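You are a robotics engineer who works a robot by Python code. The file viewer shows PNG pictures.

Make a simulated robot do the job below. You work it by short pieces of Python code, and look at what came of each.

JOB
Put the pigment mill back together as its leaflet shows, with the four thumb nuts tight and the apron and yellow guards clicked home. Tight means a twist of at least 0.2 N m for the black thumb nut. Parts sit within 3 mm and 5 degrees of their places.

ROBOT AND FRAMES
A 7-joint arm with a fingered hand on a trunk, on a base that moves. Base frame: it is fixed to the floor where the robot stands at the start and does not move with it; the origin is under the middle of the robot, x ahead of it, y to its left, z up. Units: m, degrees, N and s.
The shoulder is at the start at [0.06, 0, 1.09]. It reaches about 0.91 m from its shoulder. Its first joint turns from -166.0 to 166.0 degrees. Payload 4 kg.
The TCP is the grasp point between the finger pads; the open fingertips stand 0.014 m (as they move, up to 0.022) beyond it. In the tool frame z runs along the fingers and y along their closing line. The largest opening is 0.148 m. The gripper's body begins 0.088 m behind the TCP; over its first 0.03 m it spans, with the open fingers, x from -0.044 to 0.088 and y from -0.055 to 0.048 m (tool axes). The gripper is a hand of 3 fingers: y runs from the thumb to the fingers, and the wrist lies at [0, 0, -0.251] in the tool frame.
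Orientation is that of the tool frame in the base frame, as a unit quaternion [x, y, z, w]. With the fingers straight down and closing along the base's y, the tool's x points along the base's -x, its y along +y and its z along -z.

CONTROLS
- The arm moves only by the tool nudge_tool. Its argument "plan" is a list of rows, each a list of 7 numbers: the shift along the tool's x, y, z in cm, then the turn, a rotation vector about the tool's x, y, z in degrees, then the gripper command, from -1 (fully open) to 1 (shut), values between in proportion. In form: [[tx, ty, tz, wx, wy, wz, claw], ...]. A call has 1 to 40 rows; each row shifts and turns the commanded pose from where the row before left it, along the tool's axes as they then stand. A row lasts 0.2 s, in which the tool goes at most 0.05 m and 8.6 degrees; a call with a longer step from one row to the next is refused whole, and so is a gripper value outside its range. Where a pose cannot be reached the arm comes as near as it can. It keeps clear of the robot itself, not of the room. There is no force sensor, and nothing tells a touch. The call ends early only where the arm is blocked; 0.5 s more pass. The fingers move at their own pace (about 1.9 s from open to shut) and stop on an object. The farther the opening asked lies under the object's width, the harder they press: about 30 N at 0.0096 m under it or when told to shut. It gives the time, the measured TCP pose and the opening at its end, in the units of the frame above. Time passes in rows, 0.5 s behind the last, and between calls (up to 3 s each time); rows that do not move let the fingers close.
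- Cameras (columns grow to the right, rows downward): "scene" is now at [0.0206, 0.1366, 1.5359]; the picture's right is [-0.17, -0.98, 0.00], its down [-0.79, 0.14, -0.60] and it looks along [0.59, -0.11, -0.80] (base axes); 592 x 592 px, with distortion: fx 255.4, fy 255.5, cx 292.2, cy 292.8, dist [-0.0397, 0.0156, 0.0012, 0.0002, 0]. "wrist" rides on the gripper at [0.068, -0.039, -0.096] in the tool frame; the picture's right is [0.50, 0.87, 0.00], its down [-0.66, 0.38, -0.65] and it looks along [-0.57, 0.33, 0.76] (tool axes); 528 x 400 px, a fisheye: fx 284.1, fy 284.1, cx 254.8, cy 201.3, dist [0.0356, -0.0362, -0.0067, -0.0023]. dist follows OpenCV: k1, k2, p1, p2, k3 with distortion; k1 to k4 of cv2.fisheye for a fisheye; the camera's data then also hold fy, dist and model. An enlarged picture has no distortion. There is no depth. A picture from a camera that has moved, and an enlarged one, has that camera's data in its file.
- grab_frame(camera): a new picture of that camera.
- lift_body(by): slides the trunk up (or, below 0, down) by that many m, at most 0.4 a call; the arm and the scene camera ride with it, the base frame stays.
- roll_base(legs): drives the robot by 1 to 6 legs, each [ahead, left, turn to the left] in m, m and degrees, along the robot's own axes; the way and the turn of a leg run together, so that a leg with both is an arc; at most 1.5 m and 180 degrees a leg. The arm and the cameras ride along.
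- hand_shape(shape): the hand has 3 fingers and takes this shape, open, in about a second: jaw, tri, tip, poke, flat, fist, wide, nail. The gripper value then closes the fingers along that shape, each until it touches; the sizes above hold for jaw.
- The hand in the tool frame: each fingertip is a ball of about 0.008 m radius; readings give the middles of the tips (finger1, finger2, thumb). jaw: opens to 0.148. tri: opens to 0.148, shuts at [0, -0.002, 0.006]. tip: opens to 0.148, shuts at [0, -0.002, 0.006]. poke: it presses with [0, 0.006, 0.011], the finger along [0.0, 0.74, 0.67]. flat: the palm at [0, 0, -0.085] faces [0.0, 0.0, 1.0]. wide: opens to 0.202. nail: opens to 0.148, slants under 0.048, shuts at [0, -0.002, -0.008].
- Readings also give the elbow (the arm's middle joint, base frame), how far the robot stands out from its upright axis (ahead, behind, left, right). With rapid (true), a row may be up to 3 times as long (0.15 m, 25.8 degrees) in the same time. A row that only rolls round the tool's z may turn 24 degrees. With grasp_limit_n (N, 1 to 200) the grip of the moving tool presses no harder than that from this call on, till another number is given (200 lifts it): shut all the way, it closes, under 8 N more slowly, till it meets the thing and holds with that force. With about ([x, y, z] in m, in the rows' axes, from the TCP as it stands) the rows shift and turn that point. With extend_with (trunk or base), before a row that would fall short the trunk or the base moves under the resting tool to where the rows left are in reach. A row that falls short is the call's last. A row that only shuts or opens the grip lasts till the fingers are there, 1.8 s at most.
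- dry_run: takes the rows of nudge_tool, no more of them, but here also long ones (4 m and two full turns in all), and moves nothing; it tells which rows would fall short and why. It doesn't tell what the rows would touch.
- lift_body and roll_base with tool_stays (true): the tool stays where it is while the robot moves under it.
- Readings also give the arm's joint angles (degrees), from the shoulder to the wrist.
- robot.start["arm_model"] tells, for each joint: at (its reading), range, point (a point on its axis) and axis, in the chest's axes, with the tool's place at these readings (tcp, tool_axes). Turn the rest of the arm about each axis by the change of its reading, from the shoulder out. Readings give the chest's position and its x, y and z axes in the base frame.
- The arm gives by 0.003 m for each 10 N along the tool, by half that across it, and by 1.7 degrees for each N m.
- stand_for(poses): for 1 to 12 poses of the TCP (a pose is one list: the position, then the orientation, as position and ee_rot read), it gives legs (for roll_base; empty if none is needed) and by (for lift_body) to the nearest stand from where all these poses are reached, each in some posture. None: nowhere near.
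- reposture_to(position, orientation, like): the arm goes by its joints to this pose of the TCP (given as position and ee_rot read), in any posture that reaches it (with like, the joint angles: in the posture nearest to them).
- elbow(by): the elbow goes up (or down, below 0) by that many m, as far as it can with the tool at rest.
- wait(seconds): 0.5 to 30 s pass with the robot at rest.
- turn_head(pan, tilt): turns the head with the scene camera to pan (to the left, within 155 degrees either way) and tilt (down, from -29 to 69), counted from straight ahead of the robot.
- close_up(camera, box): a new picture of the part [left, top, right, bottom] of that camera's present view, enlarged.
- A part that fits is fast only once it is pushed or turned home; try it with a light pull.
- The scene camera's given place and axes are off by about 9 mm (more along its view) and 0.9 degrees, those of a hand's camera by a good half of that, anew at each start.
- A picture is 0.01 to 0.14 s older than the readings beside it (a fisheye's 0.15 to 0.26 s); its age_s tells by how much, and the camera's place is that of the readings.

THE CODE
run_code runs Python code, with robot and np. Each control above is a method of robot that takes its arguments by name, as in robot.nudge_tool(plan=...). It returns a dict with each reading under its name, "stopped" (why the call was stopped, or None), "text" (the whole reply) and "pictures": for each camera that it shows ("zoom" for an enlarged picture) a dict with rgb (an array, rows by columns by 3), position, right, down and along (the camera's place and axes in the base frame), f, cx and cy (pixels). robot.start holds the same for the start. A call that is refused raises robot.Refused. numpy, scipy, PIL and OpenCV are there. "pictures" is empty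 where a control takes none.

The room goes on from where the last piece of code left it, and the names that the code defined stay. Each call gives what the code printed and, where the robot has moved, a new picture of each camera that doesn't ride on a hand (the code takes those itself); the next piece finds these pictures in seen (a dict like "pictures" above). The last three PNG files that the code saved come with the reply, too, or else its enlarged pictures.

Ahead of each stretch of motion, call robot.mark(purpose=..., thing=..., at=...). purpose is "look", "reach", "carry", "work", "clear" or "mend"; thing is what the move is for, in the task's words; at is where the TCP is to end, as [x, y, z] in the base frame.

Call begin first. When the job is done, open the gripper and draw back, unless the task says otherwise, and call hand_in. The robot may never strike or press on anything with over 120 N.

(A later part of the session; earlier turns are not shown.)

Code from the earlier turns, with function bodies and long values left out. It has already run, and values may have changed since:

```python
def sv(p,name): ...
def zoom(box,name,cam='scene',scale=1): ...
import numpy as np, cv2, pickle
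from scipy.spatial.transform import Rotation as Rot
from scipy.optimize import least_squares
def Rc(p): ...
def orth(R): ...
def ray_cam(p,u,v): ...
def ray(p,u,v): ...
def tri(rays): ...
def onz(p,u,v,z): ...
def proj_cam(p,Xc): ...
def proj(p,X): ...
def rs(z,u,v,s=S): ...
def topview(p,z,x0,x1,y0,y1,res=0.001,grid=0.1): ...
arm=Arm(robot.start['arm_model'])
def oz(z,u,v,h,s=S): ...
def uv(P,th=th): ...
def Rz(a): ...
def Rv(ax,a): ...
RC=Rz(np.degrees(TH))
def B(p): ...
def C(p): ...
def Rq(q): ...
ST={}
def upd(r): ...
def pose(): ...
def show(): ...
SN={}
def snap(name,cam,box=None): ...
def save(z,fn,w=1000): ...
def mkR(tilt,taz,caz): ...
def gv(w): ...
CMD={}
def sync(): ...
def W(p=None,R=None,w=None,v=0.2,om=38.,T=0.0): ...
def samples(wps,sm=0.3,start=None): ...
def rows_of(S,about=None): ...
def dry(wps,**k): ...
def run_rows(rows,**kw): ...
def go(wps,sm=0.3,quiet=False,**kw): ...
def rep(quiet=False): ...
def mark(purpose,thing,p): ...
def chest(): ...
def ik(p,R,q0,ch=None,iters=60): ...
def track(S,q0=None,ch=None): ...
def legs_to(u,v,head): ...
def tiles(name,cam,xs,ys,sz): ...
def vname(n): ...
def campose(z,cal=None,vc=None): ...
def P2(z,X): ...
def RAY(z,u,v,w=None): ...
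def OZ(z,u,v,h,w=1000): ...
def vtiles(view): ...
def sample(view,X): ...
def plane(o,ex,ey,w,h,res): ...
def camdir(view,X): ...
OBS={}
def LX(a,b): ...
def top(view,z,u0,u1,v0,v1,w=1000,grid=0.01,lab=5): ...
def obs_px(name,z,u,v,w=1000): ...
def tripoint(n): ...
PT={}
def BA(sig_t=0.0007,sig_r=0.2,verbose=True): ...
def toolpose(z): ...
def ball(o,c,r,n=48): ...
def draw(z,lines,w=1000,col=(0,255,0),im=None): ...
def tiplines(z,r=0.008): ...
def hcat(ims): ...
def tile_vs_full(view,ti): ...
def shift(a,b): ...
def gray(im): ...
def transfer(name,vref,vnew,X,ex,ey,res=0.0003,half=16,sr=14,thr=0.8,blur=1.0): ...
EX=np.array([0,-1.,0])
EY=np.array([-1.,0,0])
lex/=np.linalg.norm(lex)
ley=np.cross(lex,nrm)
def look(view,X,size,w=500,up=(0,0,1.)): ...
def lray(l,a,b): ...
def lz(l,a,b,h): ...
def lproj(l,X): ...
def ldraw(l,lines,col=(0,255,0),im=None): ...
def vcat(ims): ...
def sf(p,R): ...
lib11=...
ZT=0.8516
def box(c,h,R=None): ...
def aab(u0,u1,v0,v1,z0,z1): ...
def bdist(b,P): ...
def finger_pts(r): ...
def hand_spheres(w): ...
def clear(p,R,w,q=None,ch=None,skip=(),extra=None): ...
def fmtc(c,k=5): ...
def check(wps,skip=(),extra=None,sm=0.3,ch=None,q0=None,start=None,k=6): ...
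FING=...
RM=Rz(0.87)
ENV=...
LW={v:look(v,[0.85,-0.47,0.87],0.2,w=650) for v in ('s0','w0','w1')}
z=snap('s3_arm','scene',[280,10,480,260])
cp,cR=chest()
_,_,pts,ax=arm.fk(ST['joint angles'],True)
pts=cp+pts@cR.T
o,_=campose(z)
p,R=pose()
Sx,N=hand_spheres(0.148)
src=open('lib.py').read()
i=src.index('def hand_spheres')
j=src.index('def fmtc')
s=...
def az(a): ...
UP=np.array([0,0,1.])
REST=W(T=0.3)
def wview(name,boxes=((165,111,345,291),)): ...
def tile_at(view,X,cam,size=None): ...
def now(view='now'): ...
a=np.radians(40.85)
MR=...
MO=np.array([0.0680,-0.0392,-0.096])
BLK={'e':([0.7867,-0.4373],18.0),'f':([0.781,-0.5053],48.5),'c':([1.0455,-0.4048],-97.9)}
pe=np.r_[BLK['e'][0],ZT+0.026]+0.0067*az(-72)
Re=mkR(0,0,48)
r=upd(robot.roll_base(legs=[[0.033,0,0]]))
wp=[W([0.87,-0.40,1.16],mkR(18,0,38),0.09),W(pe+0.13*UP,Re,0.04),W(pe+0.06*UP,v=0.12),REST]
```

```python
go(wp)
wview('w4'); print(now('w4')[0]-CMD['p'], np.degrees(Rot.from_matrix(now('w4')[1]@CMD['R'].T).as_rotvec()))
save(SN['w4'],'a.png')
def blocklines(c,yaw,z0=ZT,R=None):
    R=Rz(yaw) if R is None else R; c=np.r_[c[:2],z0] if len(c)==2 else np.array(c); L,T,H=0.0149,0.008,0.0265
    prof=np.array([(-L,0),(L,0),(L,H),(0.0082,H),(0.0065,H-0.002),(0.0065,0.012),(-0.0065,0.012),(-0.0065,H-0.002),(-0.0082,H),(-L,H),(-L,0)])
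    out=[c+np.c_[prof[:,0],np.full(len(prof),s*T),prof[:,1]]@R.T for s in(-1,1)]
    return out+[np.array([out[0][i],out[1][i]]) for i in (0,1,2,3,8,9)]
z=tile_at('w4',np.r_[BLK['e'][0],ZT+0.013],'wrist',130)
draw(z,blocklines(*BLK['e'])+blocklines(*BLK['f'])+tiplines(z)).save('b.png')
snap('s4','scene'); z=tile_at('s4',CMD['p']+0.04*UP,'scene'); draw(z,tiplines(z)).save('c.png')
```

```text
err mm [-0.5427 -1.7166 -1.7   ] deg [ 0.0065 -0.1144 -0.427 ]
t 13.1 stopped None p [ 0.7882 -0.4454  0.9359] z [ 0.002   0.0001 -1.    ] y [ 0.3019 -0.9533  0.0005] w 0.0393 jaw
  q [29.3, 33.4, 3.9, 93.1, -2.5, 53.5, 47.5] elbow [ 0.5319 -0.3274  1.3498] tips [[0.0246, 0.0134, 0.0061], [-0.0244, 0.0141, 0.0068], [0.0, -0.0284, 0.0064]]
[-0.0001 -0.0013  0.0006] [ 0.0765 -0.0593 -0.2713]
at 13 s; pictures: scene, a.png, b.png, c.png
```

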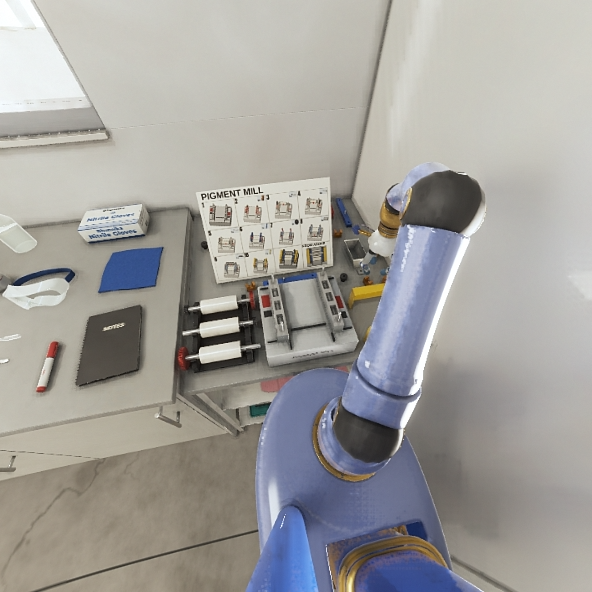

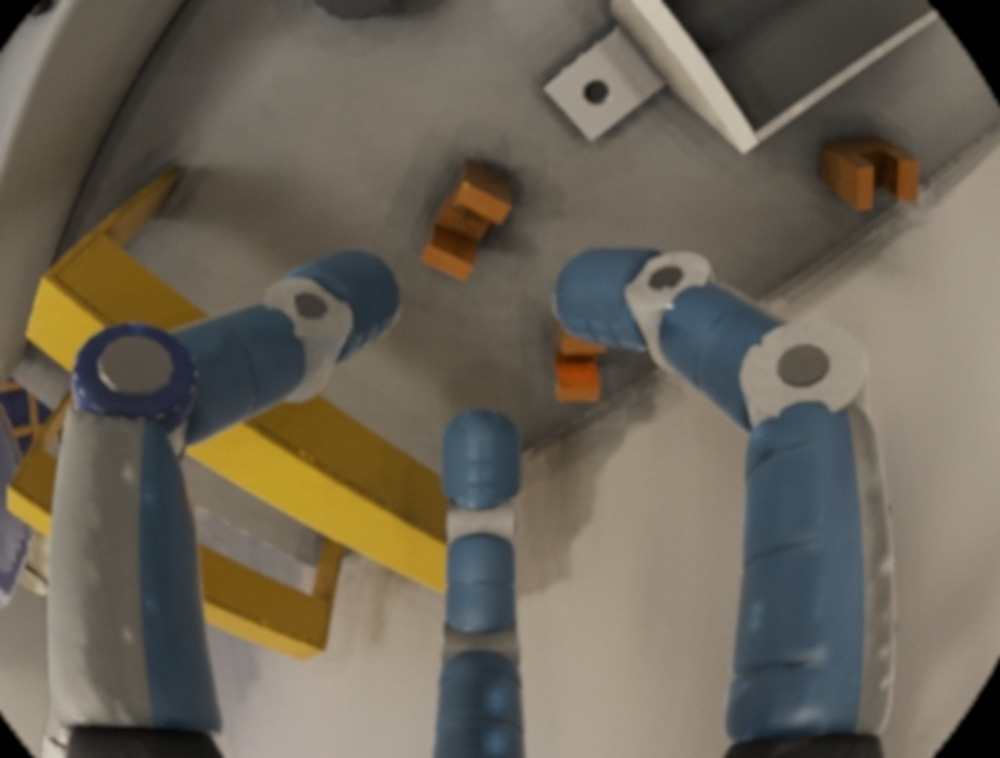

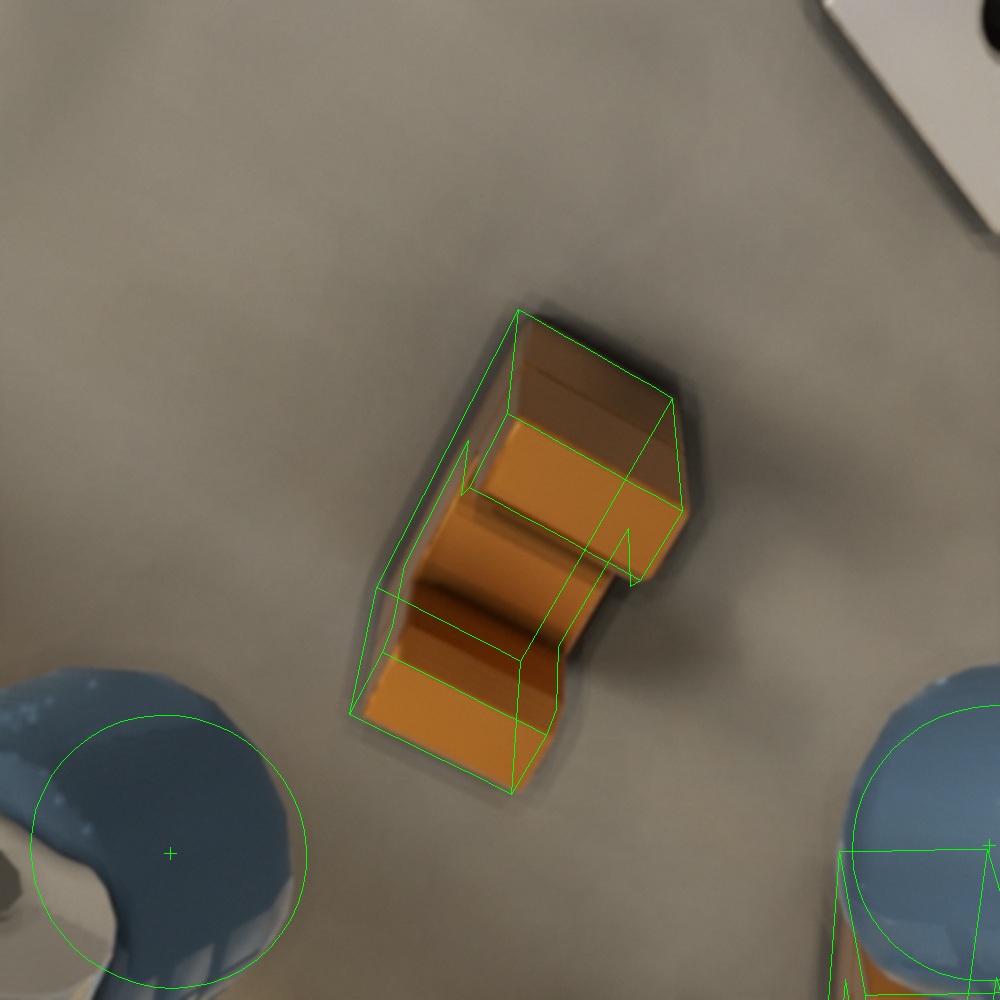

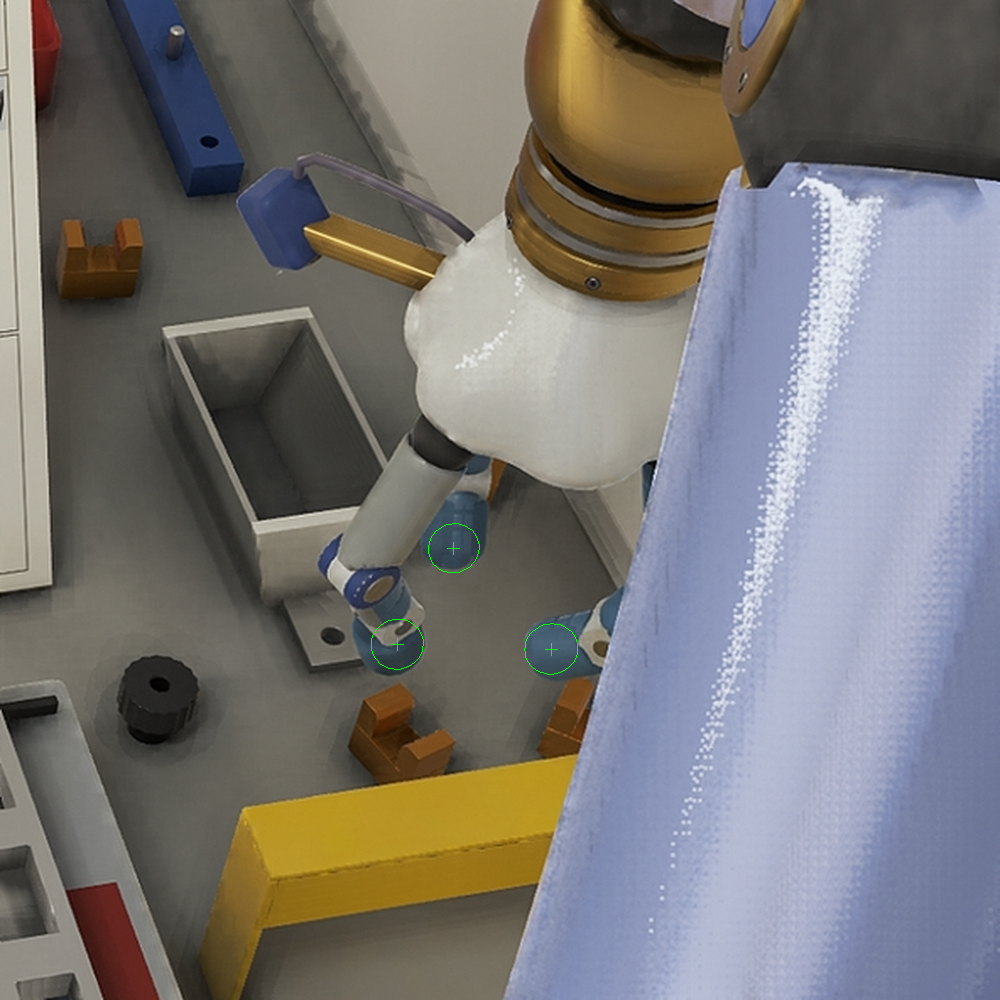

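```python
for b in ((270,0,370,100),(410,50,510,150),(190,190,320,320),(0,130,130,260),(370,130,500,260),(110,110,230,230),(280,110,400,230)): snap('w4_%d'%len(vtiles('w4')),'wrist',b)
tiles('s4','scene',(180,240,300),(170,230,280),98)
def topb(view,z,u0,u1,v0,v1,w=600):
    im=top(view,z,u0,u1,v0,v1,w=w,grid=0); return im
VV=('w1','w4','s4')
hcat([topb(v,0.878,0.765,0.81,-0.46,-0.415) for v in VV]).save('a.png')
hcat([topb(v,0.856,0.82,0.88,-0.465,-0.405,450) for v in ('w1','w4','s4','s0')]).save('b.png')
def tool_plane(z,u,v,n,d,w=1000):
    p,R=toolpose(z); o,dd=RAY(z,u,v,w); o=R.T@(o-p); dd=R.T@dd; n=np.array(n); return o+dd*(d-o@n)/(dd@n)
for nm,z,pts in (('w4',SN['w4'],((134,364),(310,305))),('w3',SN['w3'],((54,361),(101,224)))):
    print(nm,'thumb',[tool_plane(z,u,v,[1,0,0],0.0105) for u,v in pts])
e1=np.array([0.866,0.5,0]); n1=np.array([0.5,-0.866,0])
for nm,z,pts in (('w4',SN['w4'],((803,365),(666,277))),('w3',SN['w3'],((903,358),(851,217)))):
    X=[tool_plane(z,u,v,n1,0.0105) for u,v in pts]; print(nm,'f1',[(round(x@e1,4),round(x[2],4)) for x in X])
hcat([topb(v,0.878,0.885,0.945,-0.54,-0.48,450) for v in ('w1','w4','w3','s0')]).save('c.png')
```

```text
w4 thumb [array([ 0.0105, -0.0569, -0.0446]), array([ 0.0105, -0.0387, -0.018 ])]
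w3 thumb [array([ 0.0105, -0.0667, -0.0498]), array([ 0.0105, -0.0781, -0.0204])]
w4 f1 [(np.float64(0.0534), np.float64(-0.0434)), (np.float64(0.0425), np.float64(-0.0125))]
w3 f1 [(np.float64(0.0655), np.float64(-0.0494)), (np.float64(0.0763), np.float64(-0.0185))]
at 13 s; pictures: a.png, b.png, c.png
```

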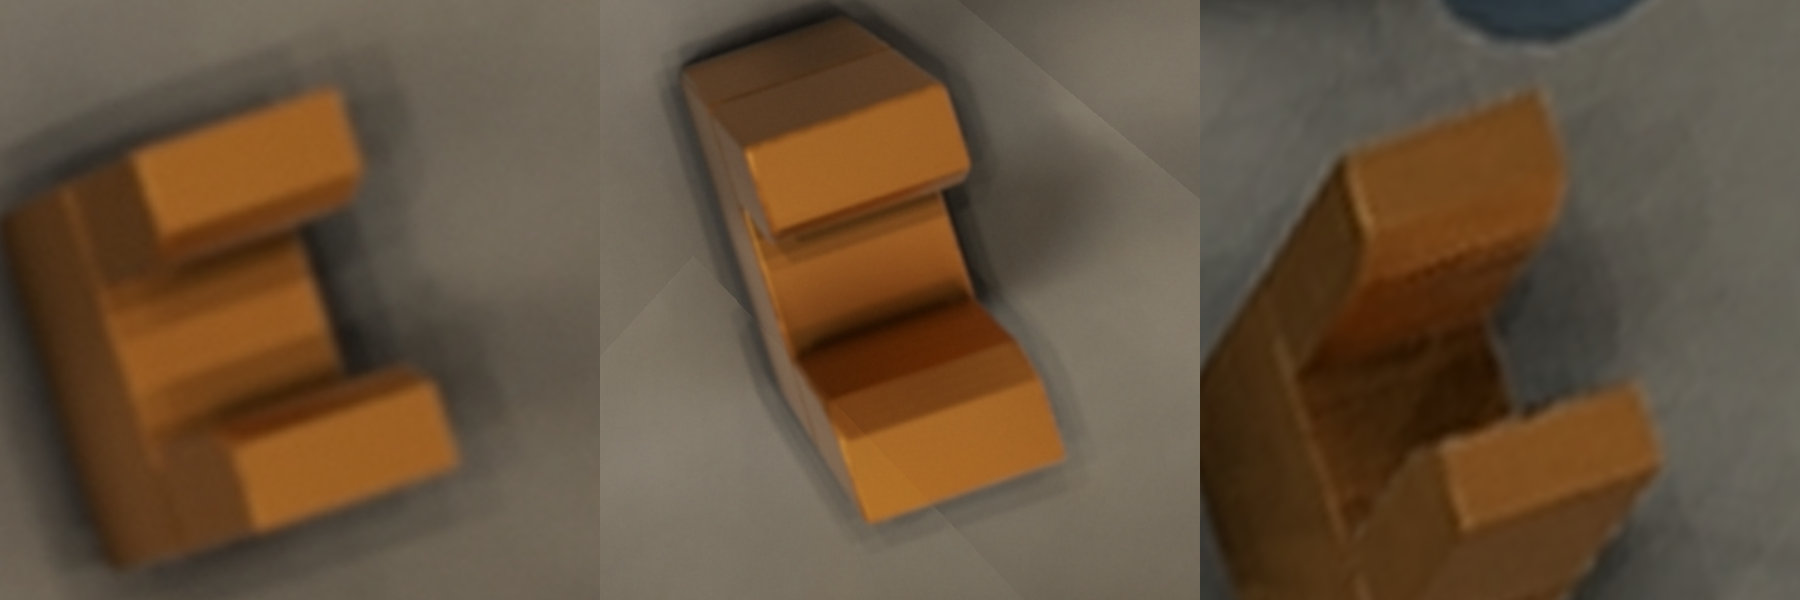

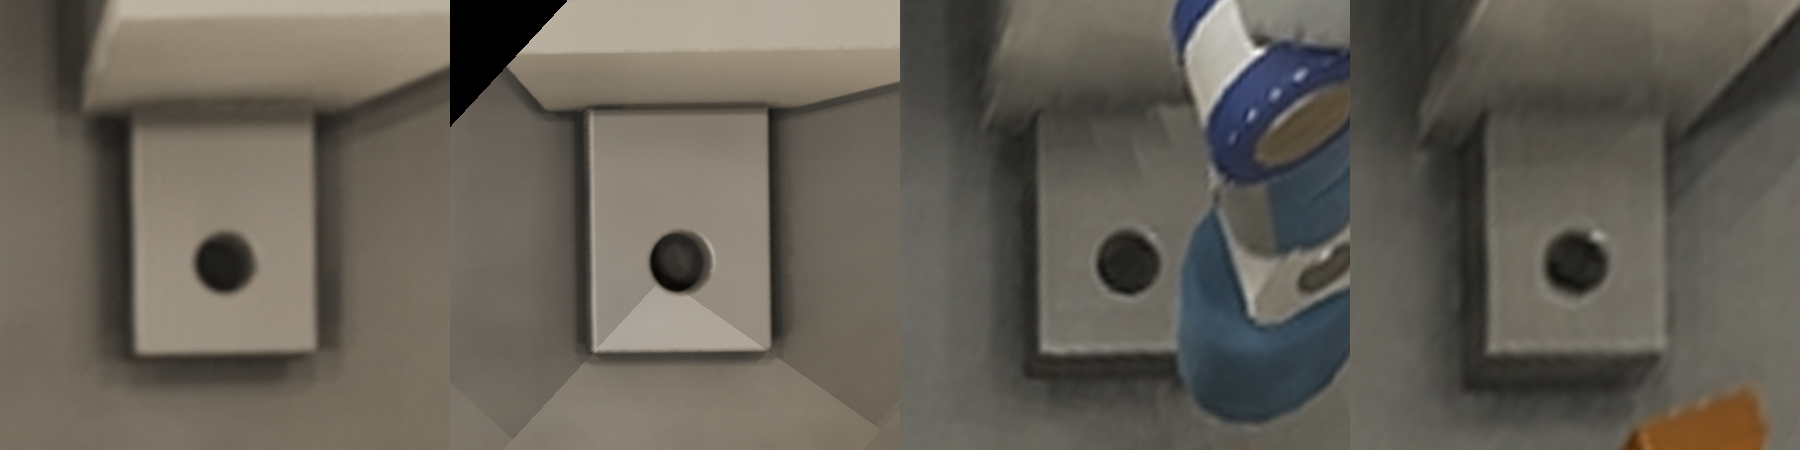

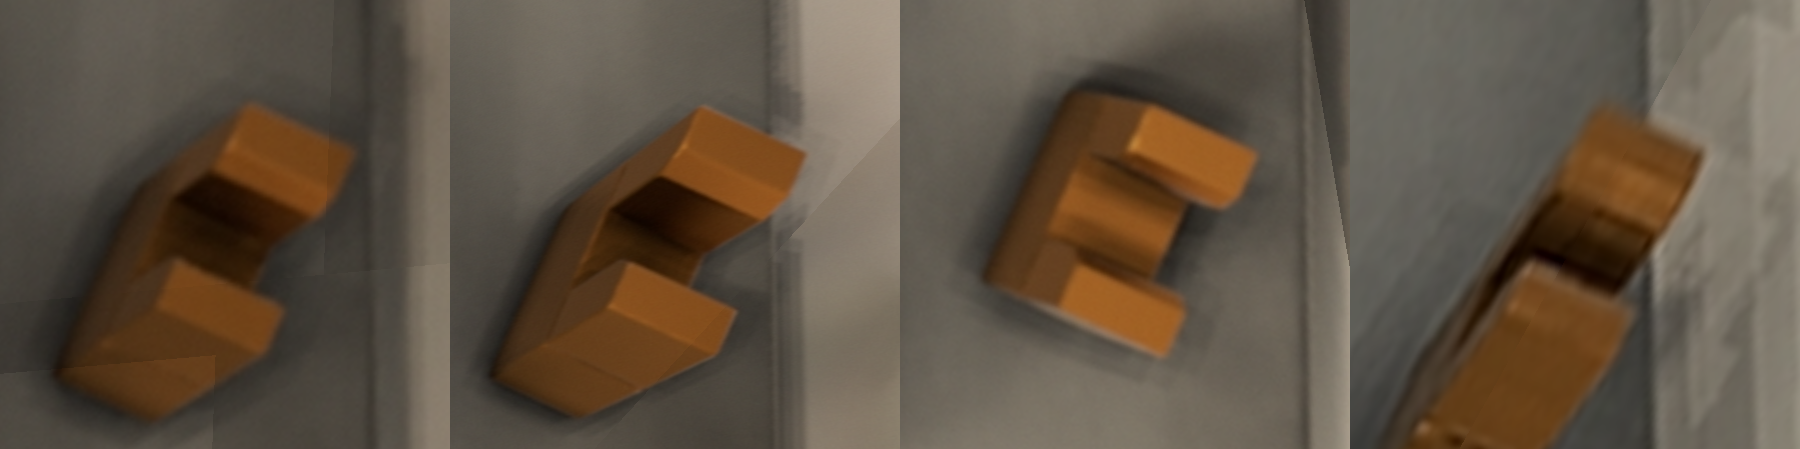

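```python
def addtop(name,z,u1,v1,res,D):
    for v,L in D.items():
        for i,c in enumerate(L):
            if c: OBS.setdefault('%s.%d'%(name,i),{})[v]=camdir(v,np.array([u1-c[1]*res,v1-c[0]*res,z]))
addtop('e',0.878,0.81,-0.415,0.000075,dict(w1=[(133,156),(339,89),(254,529),(461,463)],w4=[(147,151),(344,84),(269,522),(465,457)],s4=[(145,156),(342,88),(263,530),(462,465)]))
addtop('ht',0.856,0.88,-0.405,0.06/450,dict(w1=[(226,262),(136,353),(316,351)],w4=[(232,261),(144,351),(320,350)],s4=[(229,262),(141,352)],s0=[(227,262),(139,352),(315,351)]))
addtop('d',0.878,0.945,-0.48,0.06/450,dict(w1=[(250,103),(356,151),(157,307),(265,355)],w4=[(252,106),(356,152),(160,308),(265,355)],w3=[(250,104),(358,151),(158,309),(264,357)]))
k=0
for n in list(OBS):
    if 's3' in OBS[n] and n in PT: k+=transfer(n,'s3','s4',PT[n],*((lex,ley) if n[0]=='L' else (EX,EY)),res=0.0005,sr=10,thr=0.93) is not None
print(k); BA(0.0001,0.01)
for n in PT:
    if n[0] in 'ehd': print(n,PT[n])
z=snap('w4_c','wrist',[185,110,325,290]); draw(z,tiplines(z)+tiplines(z,0.0095)).save('a.png')
FING=[[(0.035,-0.092,0.011),(0.049,-0.042,0.011),(0.023,-0.012,0.0105),(0.008,0.006,0.008)],
      [(0.035,-0.092,0.011),(0.056,-0.044,0.011),(0.041,-0.015,0.0105),(0.028,0.006,0.008)],
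      [(0.035,-0.092,0.011),(0.066,-0.0495,0.011),(0.077,-0.0195,0.0105),(0.082,0.006,0.008)]]
```

```text
129
wrist [ 0.7   0.16  6.5   0.43 -0.55  0.22] +- [0.22 0.33 0.29 0.02 0.02 0.03]
scene [  9.09  -2.4  -21.29  -0.93  -0.5   -0.01] +- [0.39 0.44 0.32 0.03 0.02 0.03]
s0 129 rms 0.16 max 0.7 [-0.08 -0.    0.06 -0.   -0.   -0.01]
s2 133 rms 0.14 max 0.5 [ 0.05 -0.01 -0.02 -0.   -0.    0.  ]
s3 133 rms 0.14 max 0.8 [ 0.    0.01 -0.02 -0.    0.    0.  ]
s4 135 rms 0.31 max 2.8 [ 0.03  0.02 -0.01  0.01  0.   -0.  ]
w0 91 rms 0.24 max 1.0 [ 0.01 -0.01 -0.05  0.    0.   -0.01]
w1 128 rms 0.32 max 1.3 [-0.15 -1.65  0.77 -0.03 -0.04  0.56]
w2 73 rms 0.27 max 1.2 [-6.72  1.19  1.53 -0.05  0.02 -0.15]
w3 67 rms 0.23 max 0.9 [ 0.   -0.05 -0.01 -0.    0.    0.01]
w4 11 rms 0.6 max 1.4 [-0.01  0.04  0.05 -0.   -0.   -0.  ]
e.0 [ 0.7985 -0.4257  0.8775]
e.1 [ 0.8035 -0.4407  0.8776]
e.2 [ 0.7705 -0.4348  0.8773]
e.3 [ 0.7754 -0.4499  0.8774]
ht.0 [ 0.8452 -0.4355  0.8557]
ht.1 [ 0.8331 -0.4237  0.8557]
ht.2 [ 0.8333 -0.4472  0.8558]
d.0 [ 0.9314 -0.5135  0.8777]
d.1 [ 0.9252 -0.5278  0.8775]
d.2 [ 0.9041 -0.501   0.8781]
d.3 [ 0.8977 -0.5152  0.8781]
at 13 s; pictures: a.png
```

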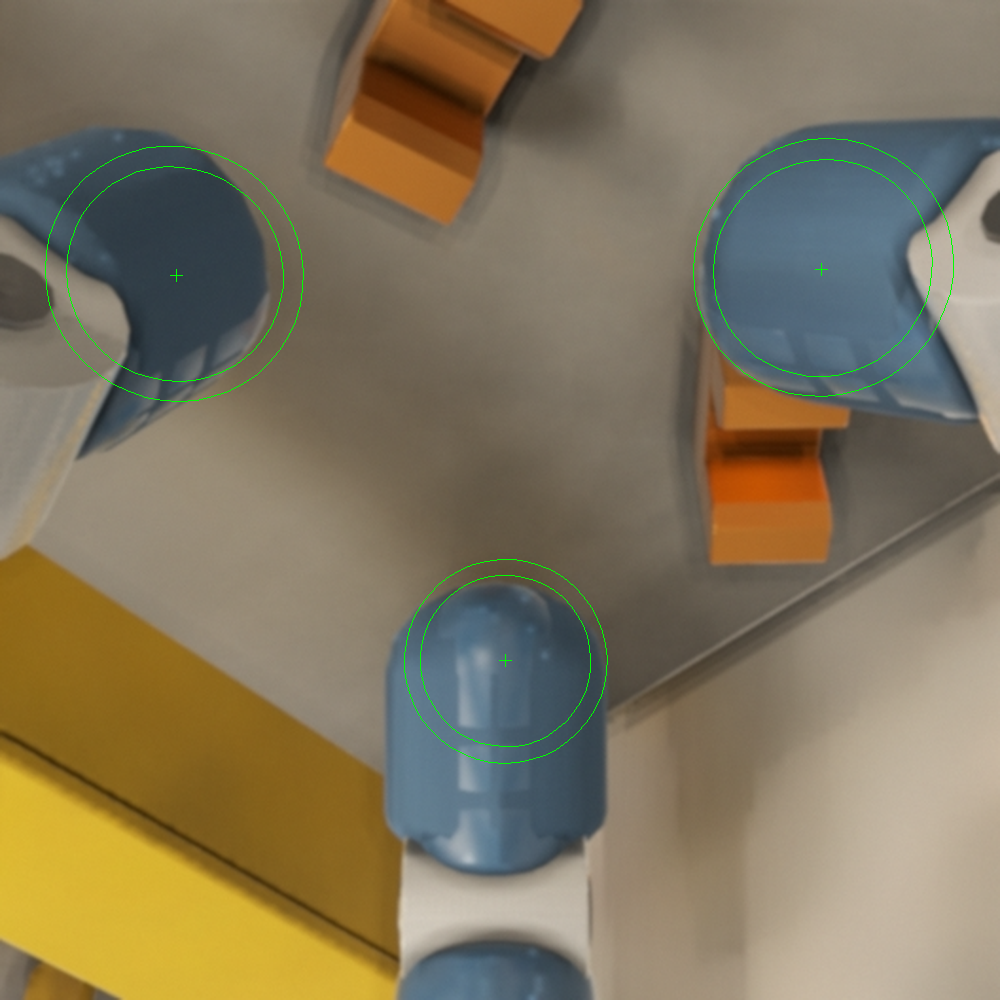

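```python
s=r'''
def resync(view):
    p,R=now(view); print('exact-cmd mm',(1000*(p-CMD['p'])).round(2),'deg',np.degrees(Rot.from_matrix(R@CMD['R'].T).as_rotvec()).round(2)); CMD['p'],CMD['R']=p,R
def grip(w,limit=None,rest=1):
    kw={} if limit is None else dict(grasp_limit_n=limit)
    r=run_rows([[0,0,0,0,0,0,gv(w)]]*(1+rest),**kw); CMD['w']=w
    T=np.array(r['fingertips']); print('t',r['t'],'width',r['width'],'r',np.hypot(T[:,0],T[:,1]),'z',T[:,2],r['stopped']); return r
'''
open('lib.py','a').write(s); exec(s)
ZT=0.851; BLK['e']=([0.787,-0.4378],18.0); BLK['d']=([0.9146,-0.5144],-24.5)
resync('w4')
pe=np.r_[BLK['e'][0],ZT+0.026]+0.0067*az(-72)
wp=[W(pe+0.02*UP,Re,v=0.1),W(pe,v=0.05)]
check(wp)
go(wp,quiet=True)
grip(0,10)
wview('w5',((185,110,325,290),)); resync('w5'); z=SN['w5_0']
draw(z,tiplines(z)+blocklines(*BLK['e'],z0=ZT)).save('a.png')
snap('s5','scene'); z=tile_at('s5',CMD['p']+0.02*UP,'scene',60); draw(z,blocklines(*BLK['e'],z0=ZT)).save('b.png')
```

```text
exact-cmd mm [-0.07 -1.27  0.57] deg [ 0.08 -0.06 -0.27]
6 rows; ik err 0.0 mm q end [29. 39.  4. 95. -3. 46. 48.] | table 11(f1@6), hoptab 12(f1@6), guard2 14(f2@5), hopper 14(f1@6), wallR 55(f2@0), mill 68(th@6)
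err mm [-0.7545  1.7249 -2.    ] deg [ 0.2352 -0.1014  0.1562]
t 16.3 width 0.0143 r [0.0108 0.0095 0.0128] z [0.0029 0.0035 0.0044] None
exact-cmd mm [1.6  1.36 0.22] deg [ 0.09 -0.21  0.3 ]
at 16 s; pictures: scene, a.png, b.png
```

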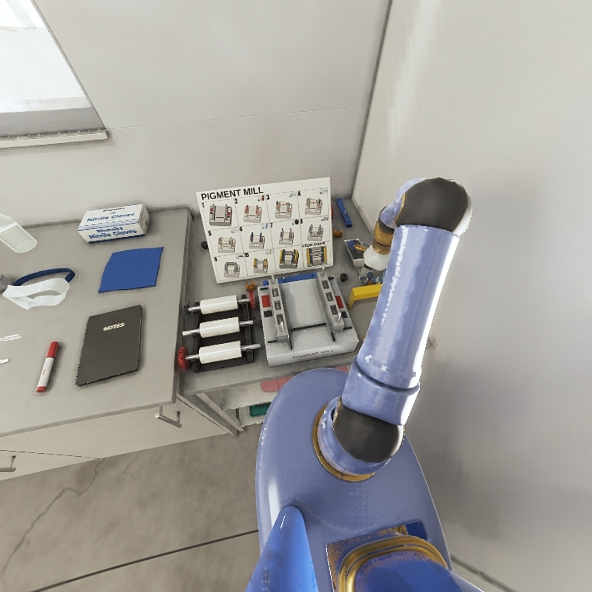

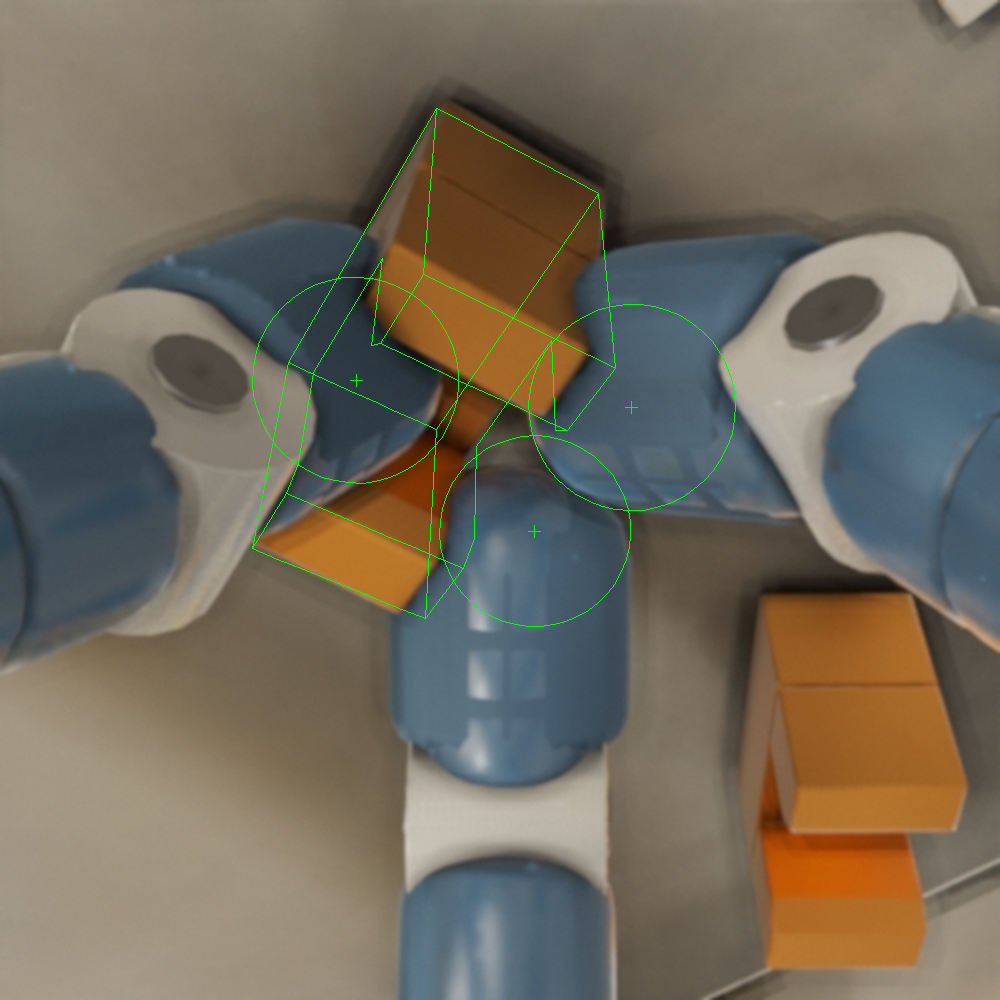

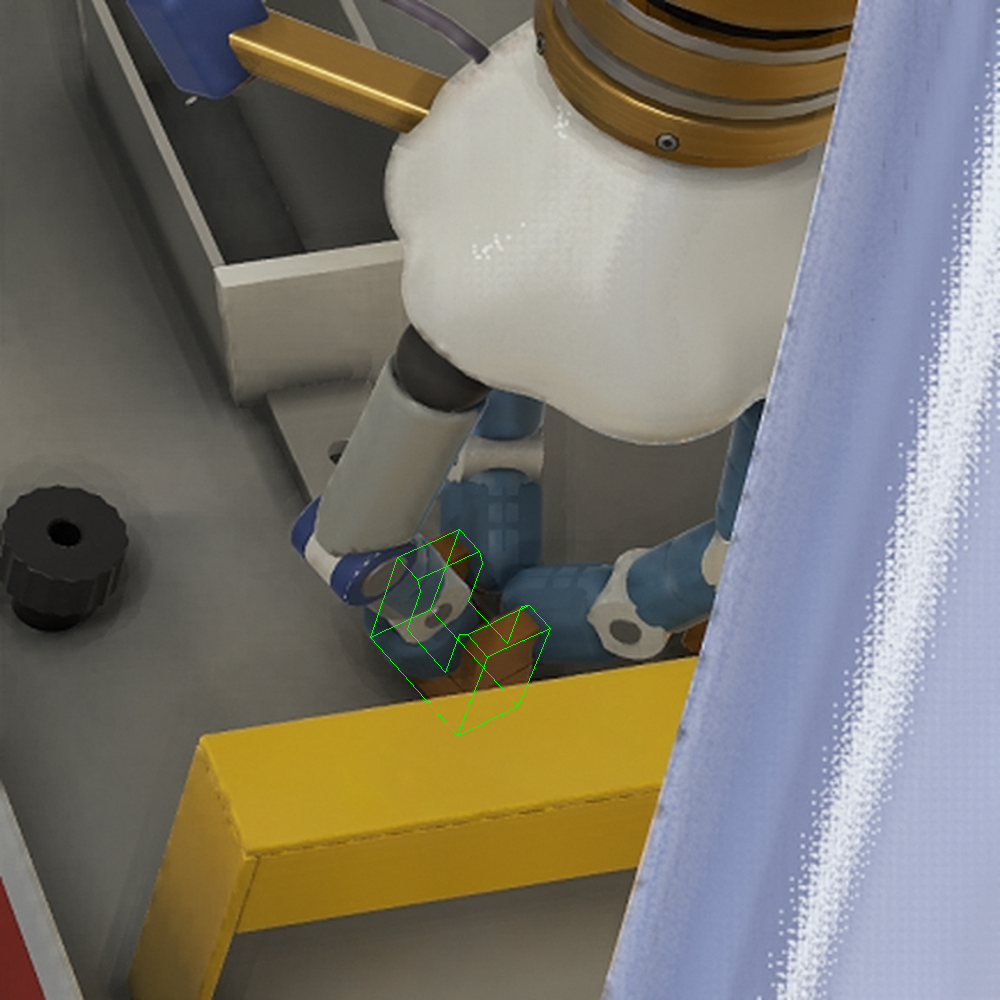

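```python
s=r'''
def pnp(z,Xs,px,p0,R0,w=1000,free=(0,1,2,3,4,5),prior=None):
    """pose (cart frame) of a body with points Xs from picture points px; z may be a list of pictures, one per point"""
    Xs=np.array(Xs,float); zs=z if isinstance(z,list) else [z]*len(Xs); rays=[RAY(a,*q,w) for a,q in zip(zs,px)]
    O=np.array([r[0] for r in rays]); D=np.array([r[1] for r in rays]); free=list(free)
    def full(x): y=np.zeros(6); y[free]=x; return p0+y[:3],Rot.from_rotvec(y[3:]).as_matrix()@R0,y
    def f(x):
        p,R,y=full(x); e=p+Xs@R.T-O; r=((e-D*(e*D).sum(1)[:,None])*1e4).ravel()
        return r if prior is None else np.r_[r,y/np.array(prior)]
    s=least_squares(f,np.zeros(len(free)),x_scale=0.001); p,R,_=full(s.x)
    print('pnp res mm',(np.linalg.norm(f(s.x)[:3*len(Xs)].reshape(-1,3),axis=1)/10).round(2)); return p,R
def eul(R): return Rot.from_matrix(R).as_euler('xyz',degrees=True).round(2)
'''
open('lib.py','a').write(s); exec(s)
print(ST['fingertips'])
L_,T_,H_=0.01475,0.0079,0.0265
z=SN['w5_0']
pb,Rb=pnp(z,[(L_,T_,H_),(-L_,T_,H_),(-L_,-T_,H_),(L_,T_,0),(L_,-T_,0),(0.0082,-T_,H_),(L_,T_,0.012)],[(398,243),(255,537),(398,611),(450,103),(602,185),(543,414),(428,166)],np.r_[BLK['e'][0],ZT],Rz(18))
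print(pb,eul(Rb)); p,R=now('w5')
for t in ST['fingertips']: print(Rb.T@(p+R@np.array(t)-pb))
draw(z,blocklines(pb,0,R=Rb)).save('a.png')
```

```text
[[0.0086, 0.0066, 0.0029], [-0.0066, 0.0068, 0.0035], [-0.0007, -0.0128, 0.0044]]
pnp res mm [0.4  1.36 1.25 0.46 0.7  0.32 0.34]
[ 0.7879 -0.4383  0.851 ] [-6.2   0.24 19.65]
[ 0.0094 -0.0144  0.0219]
[-0.0058 -0.0142  0.0212]
[0.0006 0.0053 0.0225]
at 16 s; pictures: a.png
```

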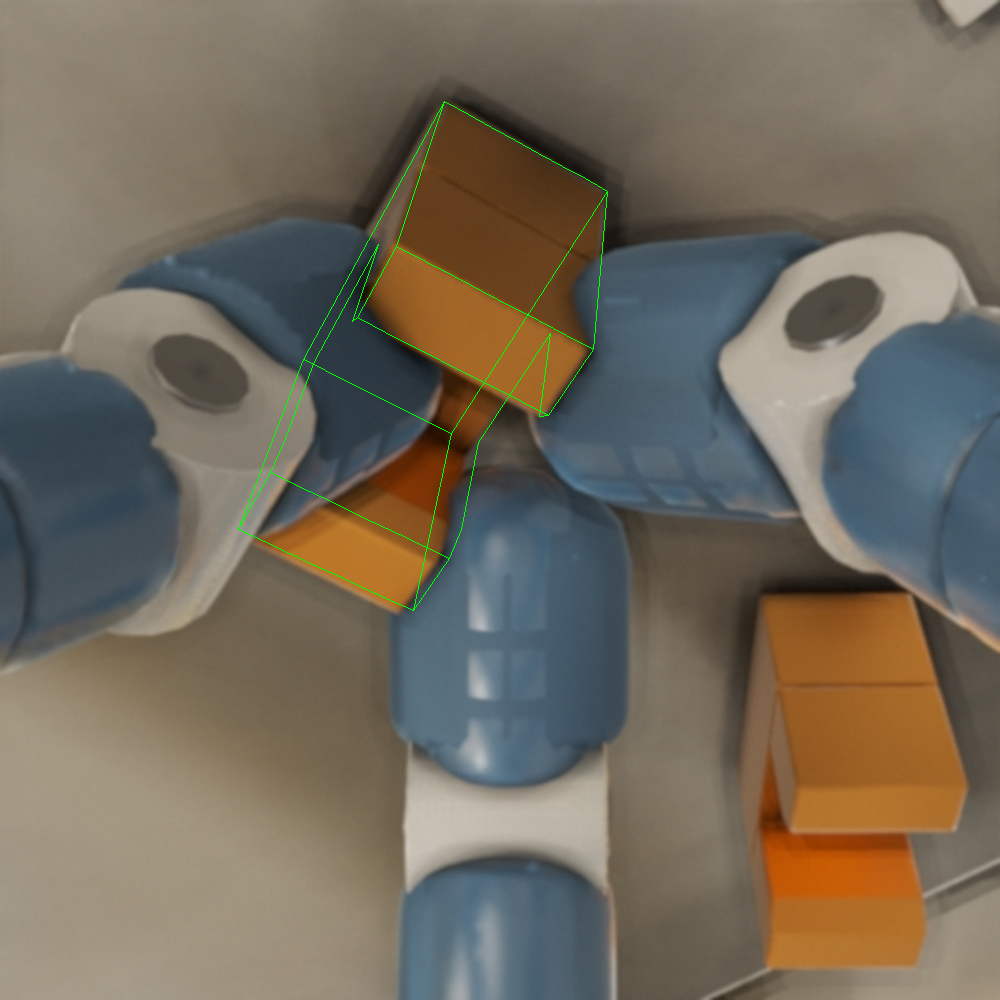

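```python
# back to the controller's own commanded pose (it persists between calls)
CMD['p']=pe+np.array([0.00007,0.00127,-0.00057]); CMD['R']=Rot.from_rotvec(np.radians([-0.08,0.06,0.27])).as_matrix()@Re
s=r'''
def ex(view):
    p,R=now(view); print('exact-cmd mm',(1000*(p-CMD['p'])).round(2),'deg',np.degrees(Rot.from_matrix(R@CMD['R'].T).as_rotvec()).round(2)); return p,R
def tips(): 
    T=np.array(ST['fingertips']); print('w',ST['width'],'r',np.hypot(T[:,0],T[:,1]),'z',T[:,2])
'''
open('lib.py','a').write(s); exec(s)
POCK={k:np.mean([PT['m%s.%d'%(k,i)] for i in range(4)],0) for k in ('L1','L2','L3','R1','R2','R3')}
for k in POCK: print(k,POCK[k])
mark('carry','bearing block',POCK['R1']+0.014*UP)
go([W(CMD['p']+0.03*UP,v=0.07),REST],quiet=True); tips()
wview('w6',((185,110,325,290),)); p,R=ex('w6'); p5,R5=now('w5'); z=SN['w6_0']
pb2=p+R@R5.T@(pb-p5); Rb2=R@R5.T@Rb
draw(z,blocklines(pb2,0,R=Rb2)).save('a.png'); save(z,'b.png')
```

```text
L1 [ 0.7307 -0.1138  0.958 ]
L2 [ 0.6858 -0.1145  0.958 ]
L3 [ 0.6406 -0.1152  0.9581]
R1 [ 0.7329 -0.2638  0.958 ]
R2 [ 0.6879 -0.2647  0.9578]
R3 [ 0.6428 -0.2653  0.958 ]
err mm [-0.2349  0.8452 -0.33  ] deg [ 0.2012 -0.1675 -0.1138]
w 0.0145 r [0.0092 0.0094 0.0128] z [0.0024 0.0027 0.0044]
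exact-cmd mm [-0.42  0.21 -0.22] deg [ 0.2  -0.24  0.04]
at 18 s; pictures: scene, a.png, b.png
```

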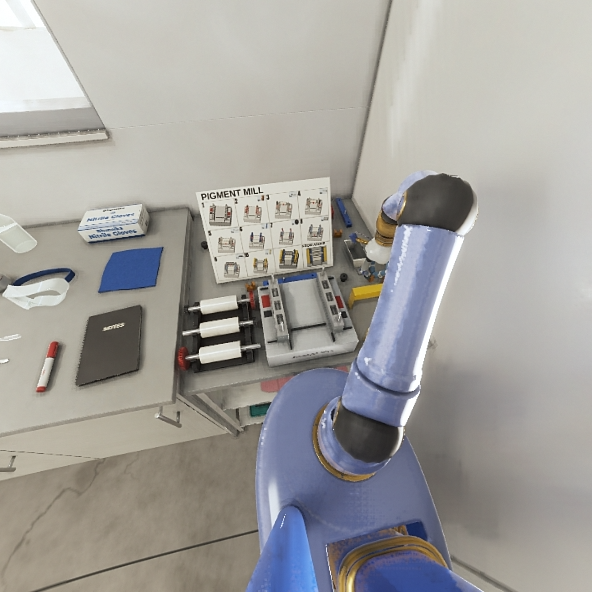

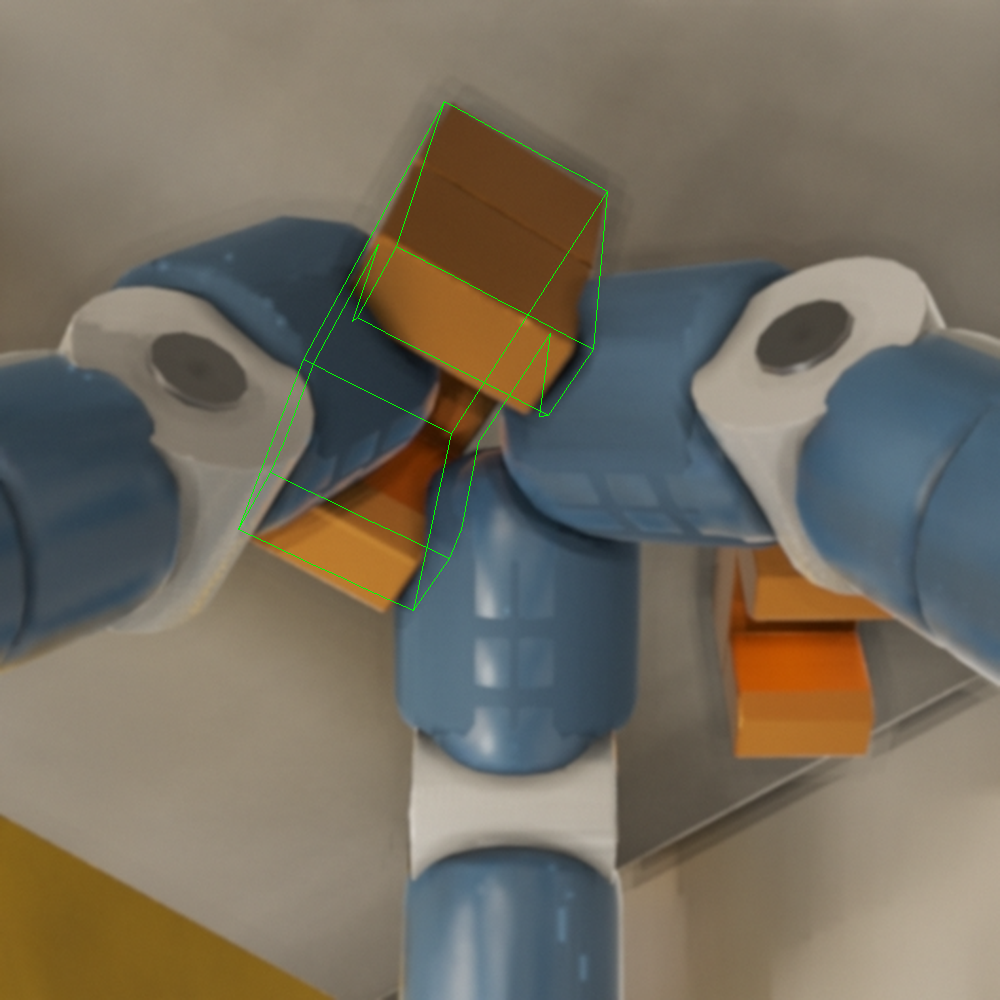

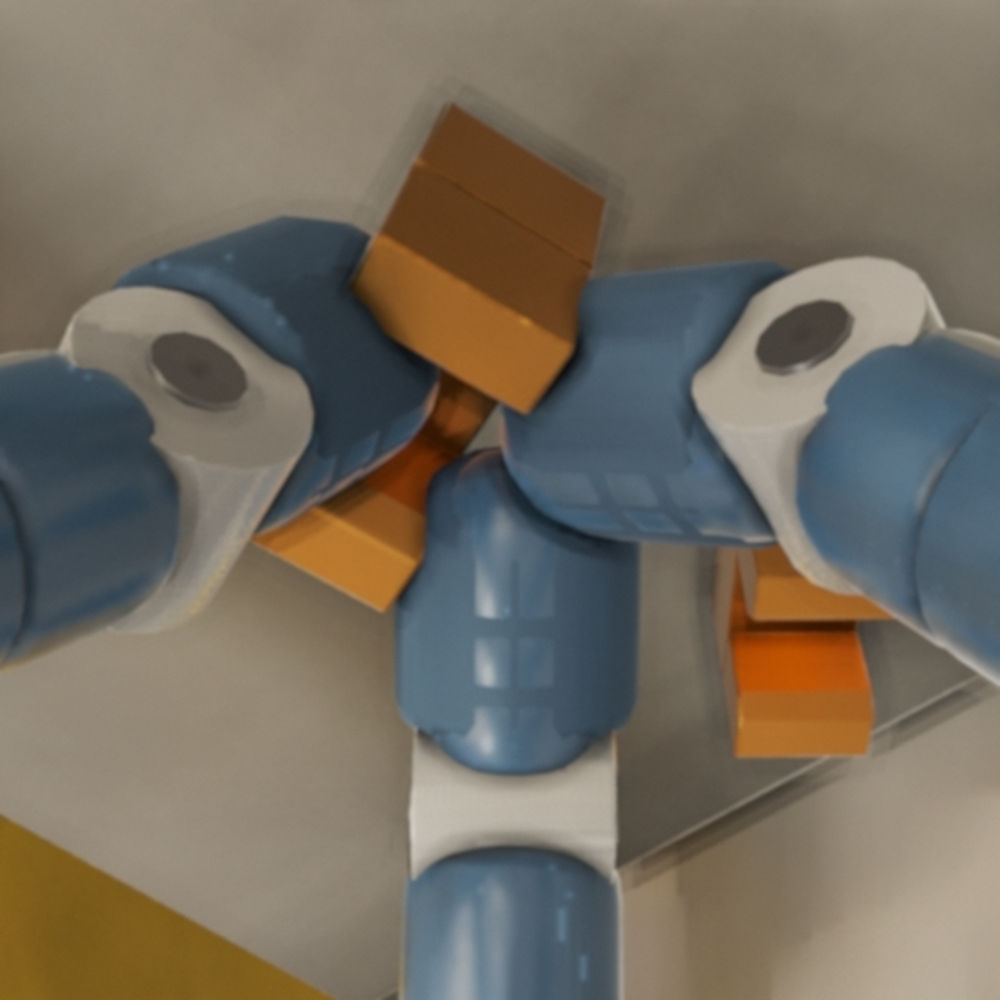

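```python
mark('mend','bearing block',pe-0.0085*UP)
go([W(CMD['p']-0.0293*UP,v=0.06)],quiet=True)
go([W(w=0.04,T=0.6),REST],quiet=True); tips()
wview('w7',((185,90,325,270),)); ex('w7'); z=SN['w7_0']
draw(z,blocklines(*BLK['e'],z0=ZT)).save('a.png')
top('w7',0.8775,0.765,0.81,-0.46,-0.415,w=900,grid=0.005,lab=1).save('b.png')
print(fmtc(clear(pe-0.0085*UP,Re,0.04)))
```

```text
err mm [0.6454 0.1559 0.07  ] deg [ 0.3156 -0.1607 -0.1138]
err mm [0.6454 0.1559 0.47  ] deg [ 0.3223 -0.2751 -0.1138]
w 0.0416 r [0.0275 0.0281 0.0283] z [0.0056 0.0061 0.0061]
exact-cmd mm [0.92 0.49 0.51] deg [ 0.22 -0.2  -0.01]
table 3(f1), hoptab 7(f1), hopper 11(f1), guard2 14(f2), wallR 55(f2)
at 21 s; pictures: scene, a.png, b.png
```

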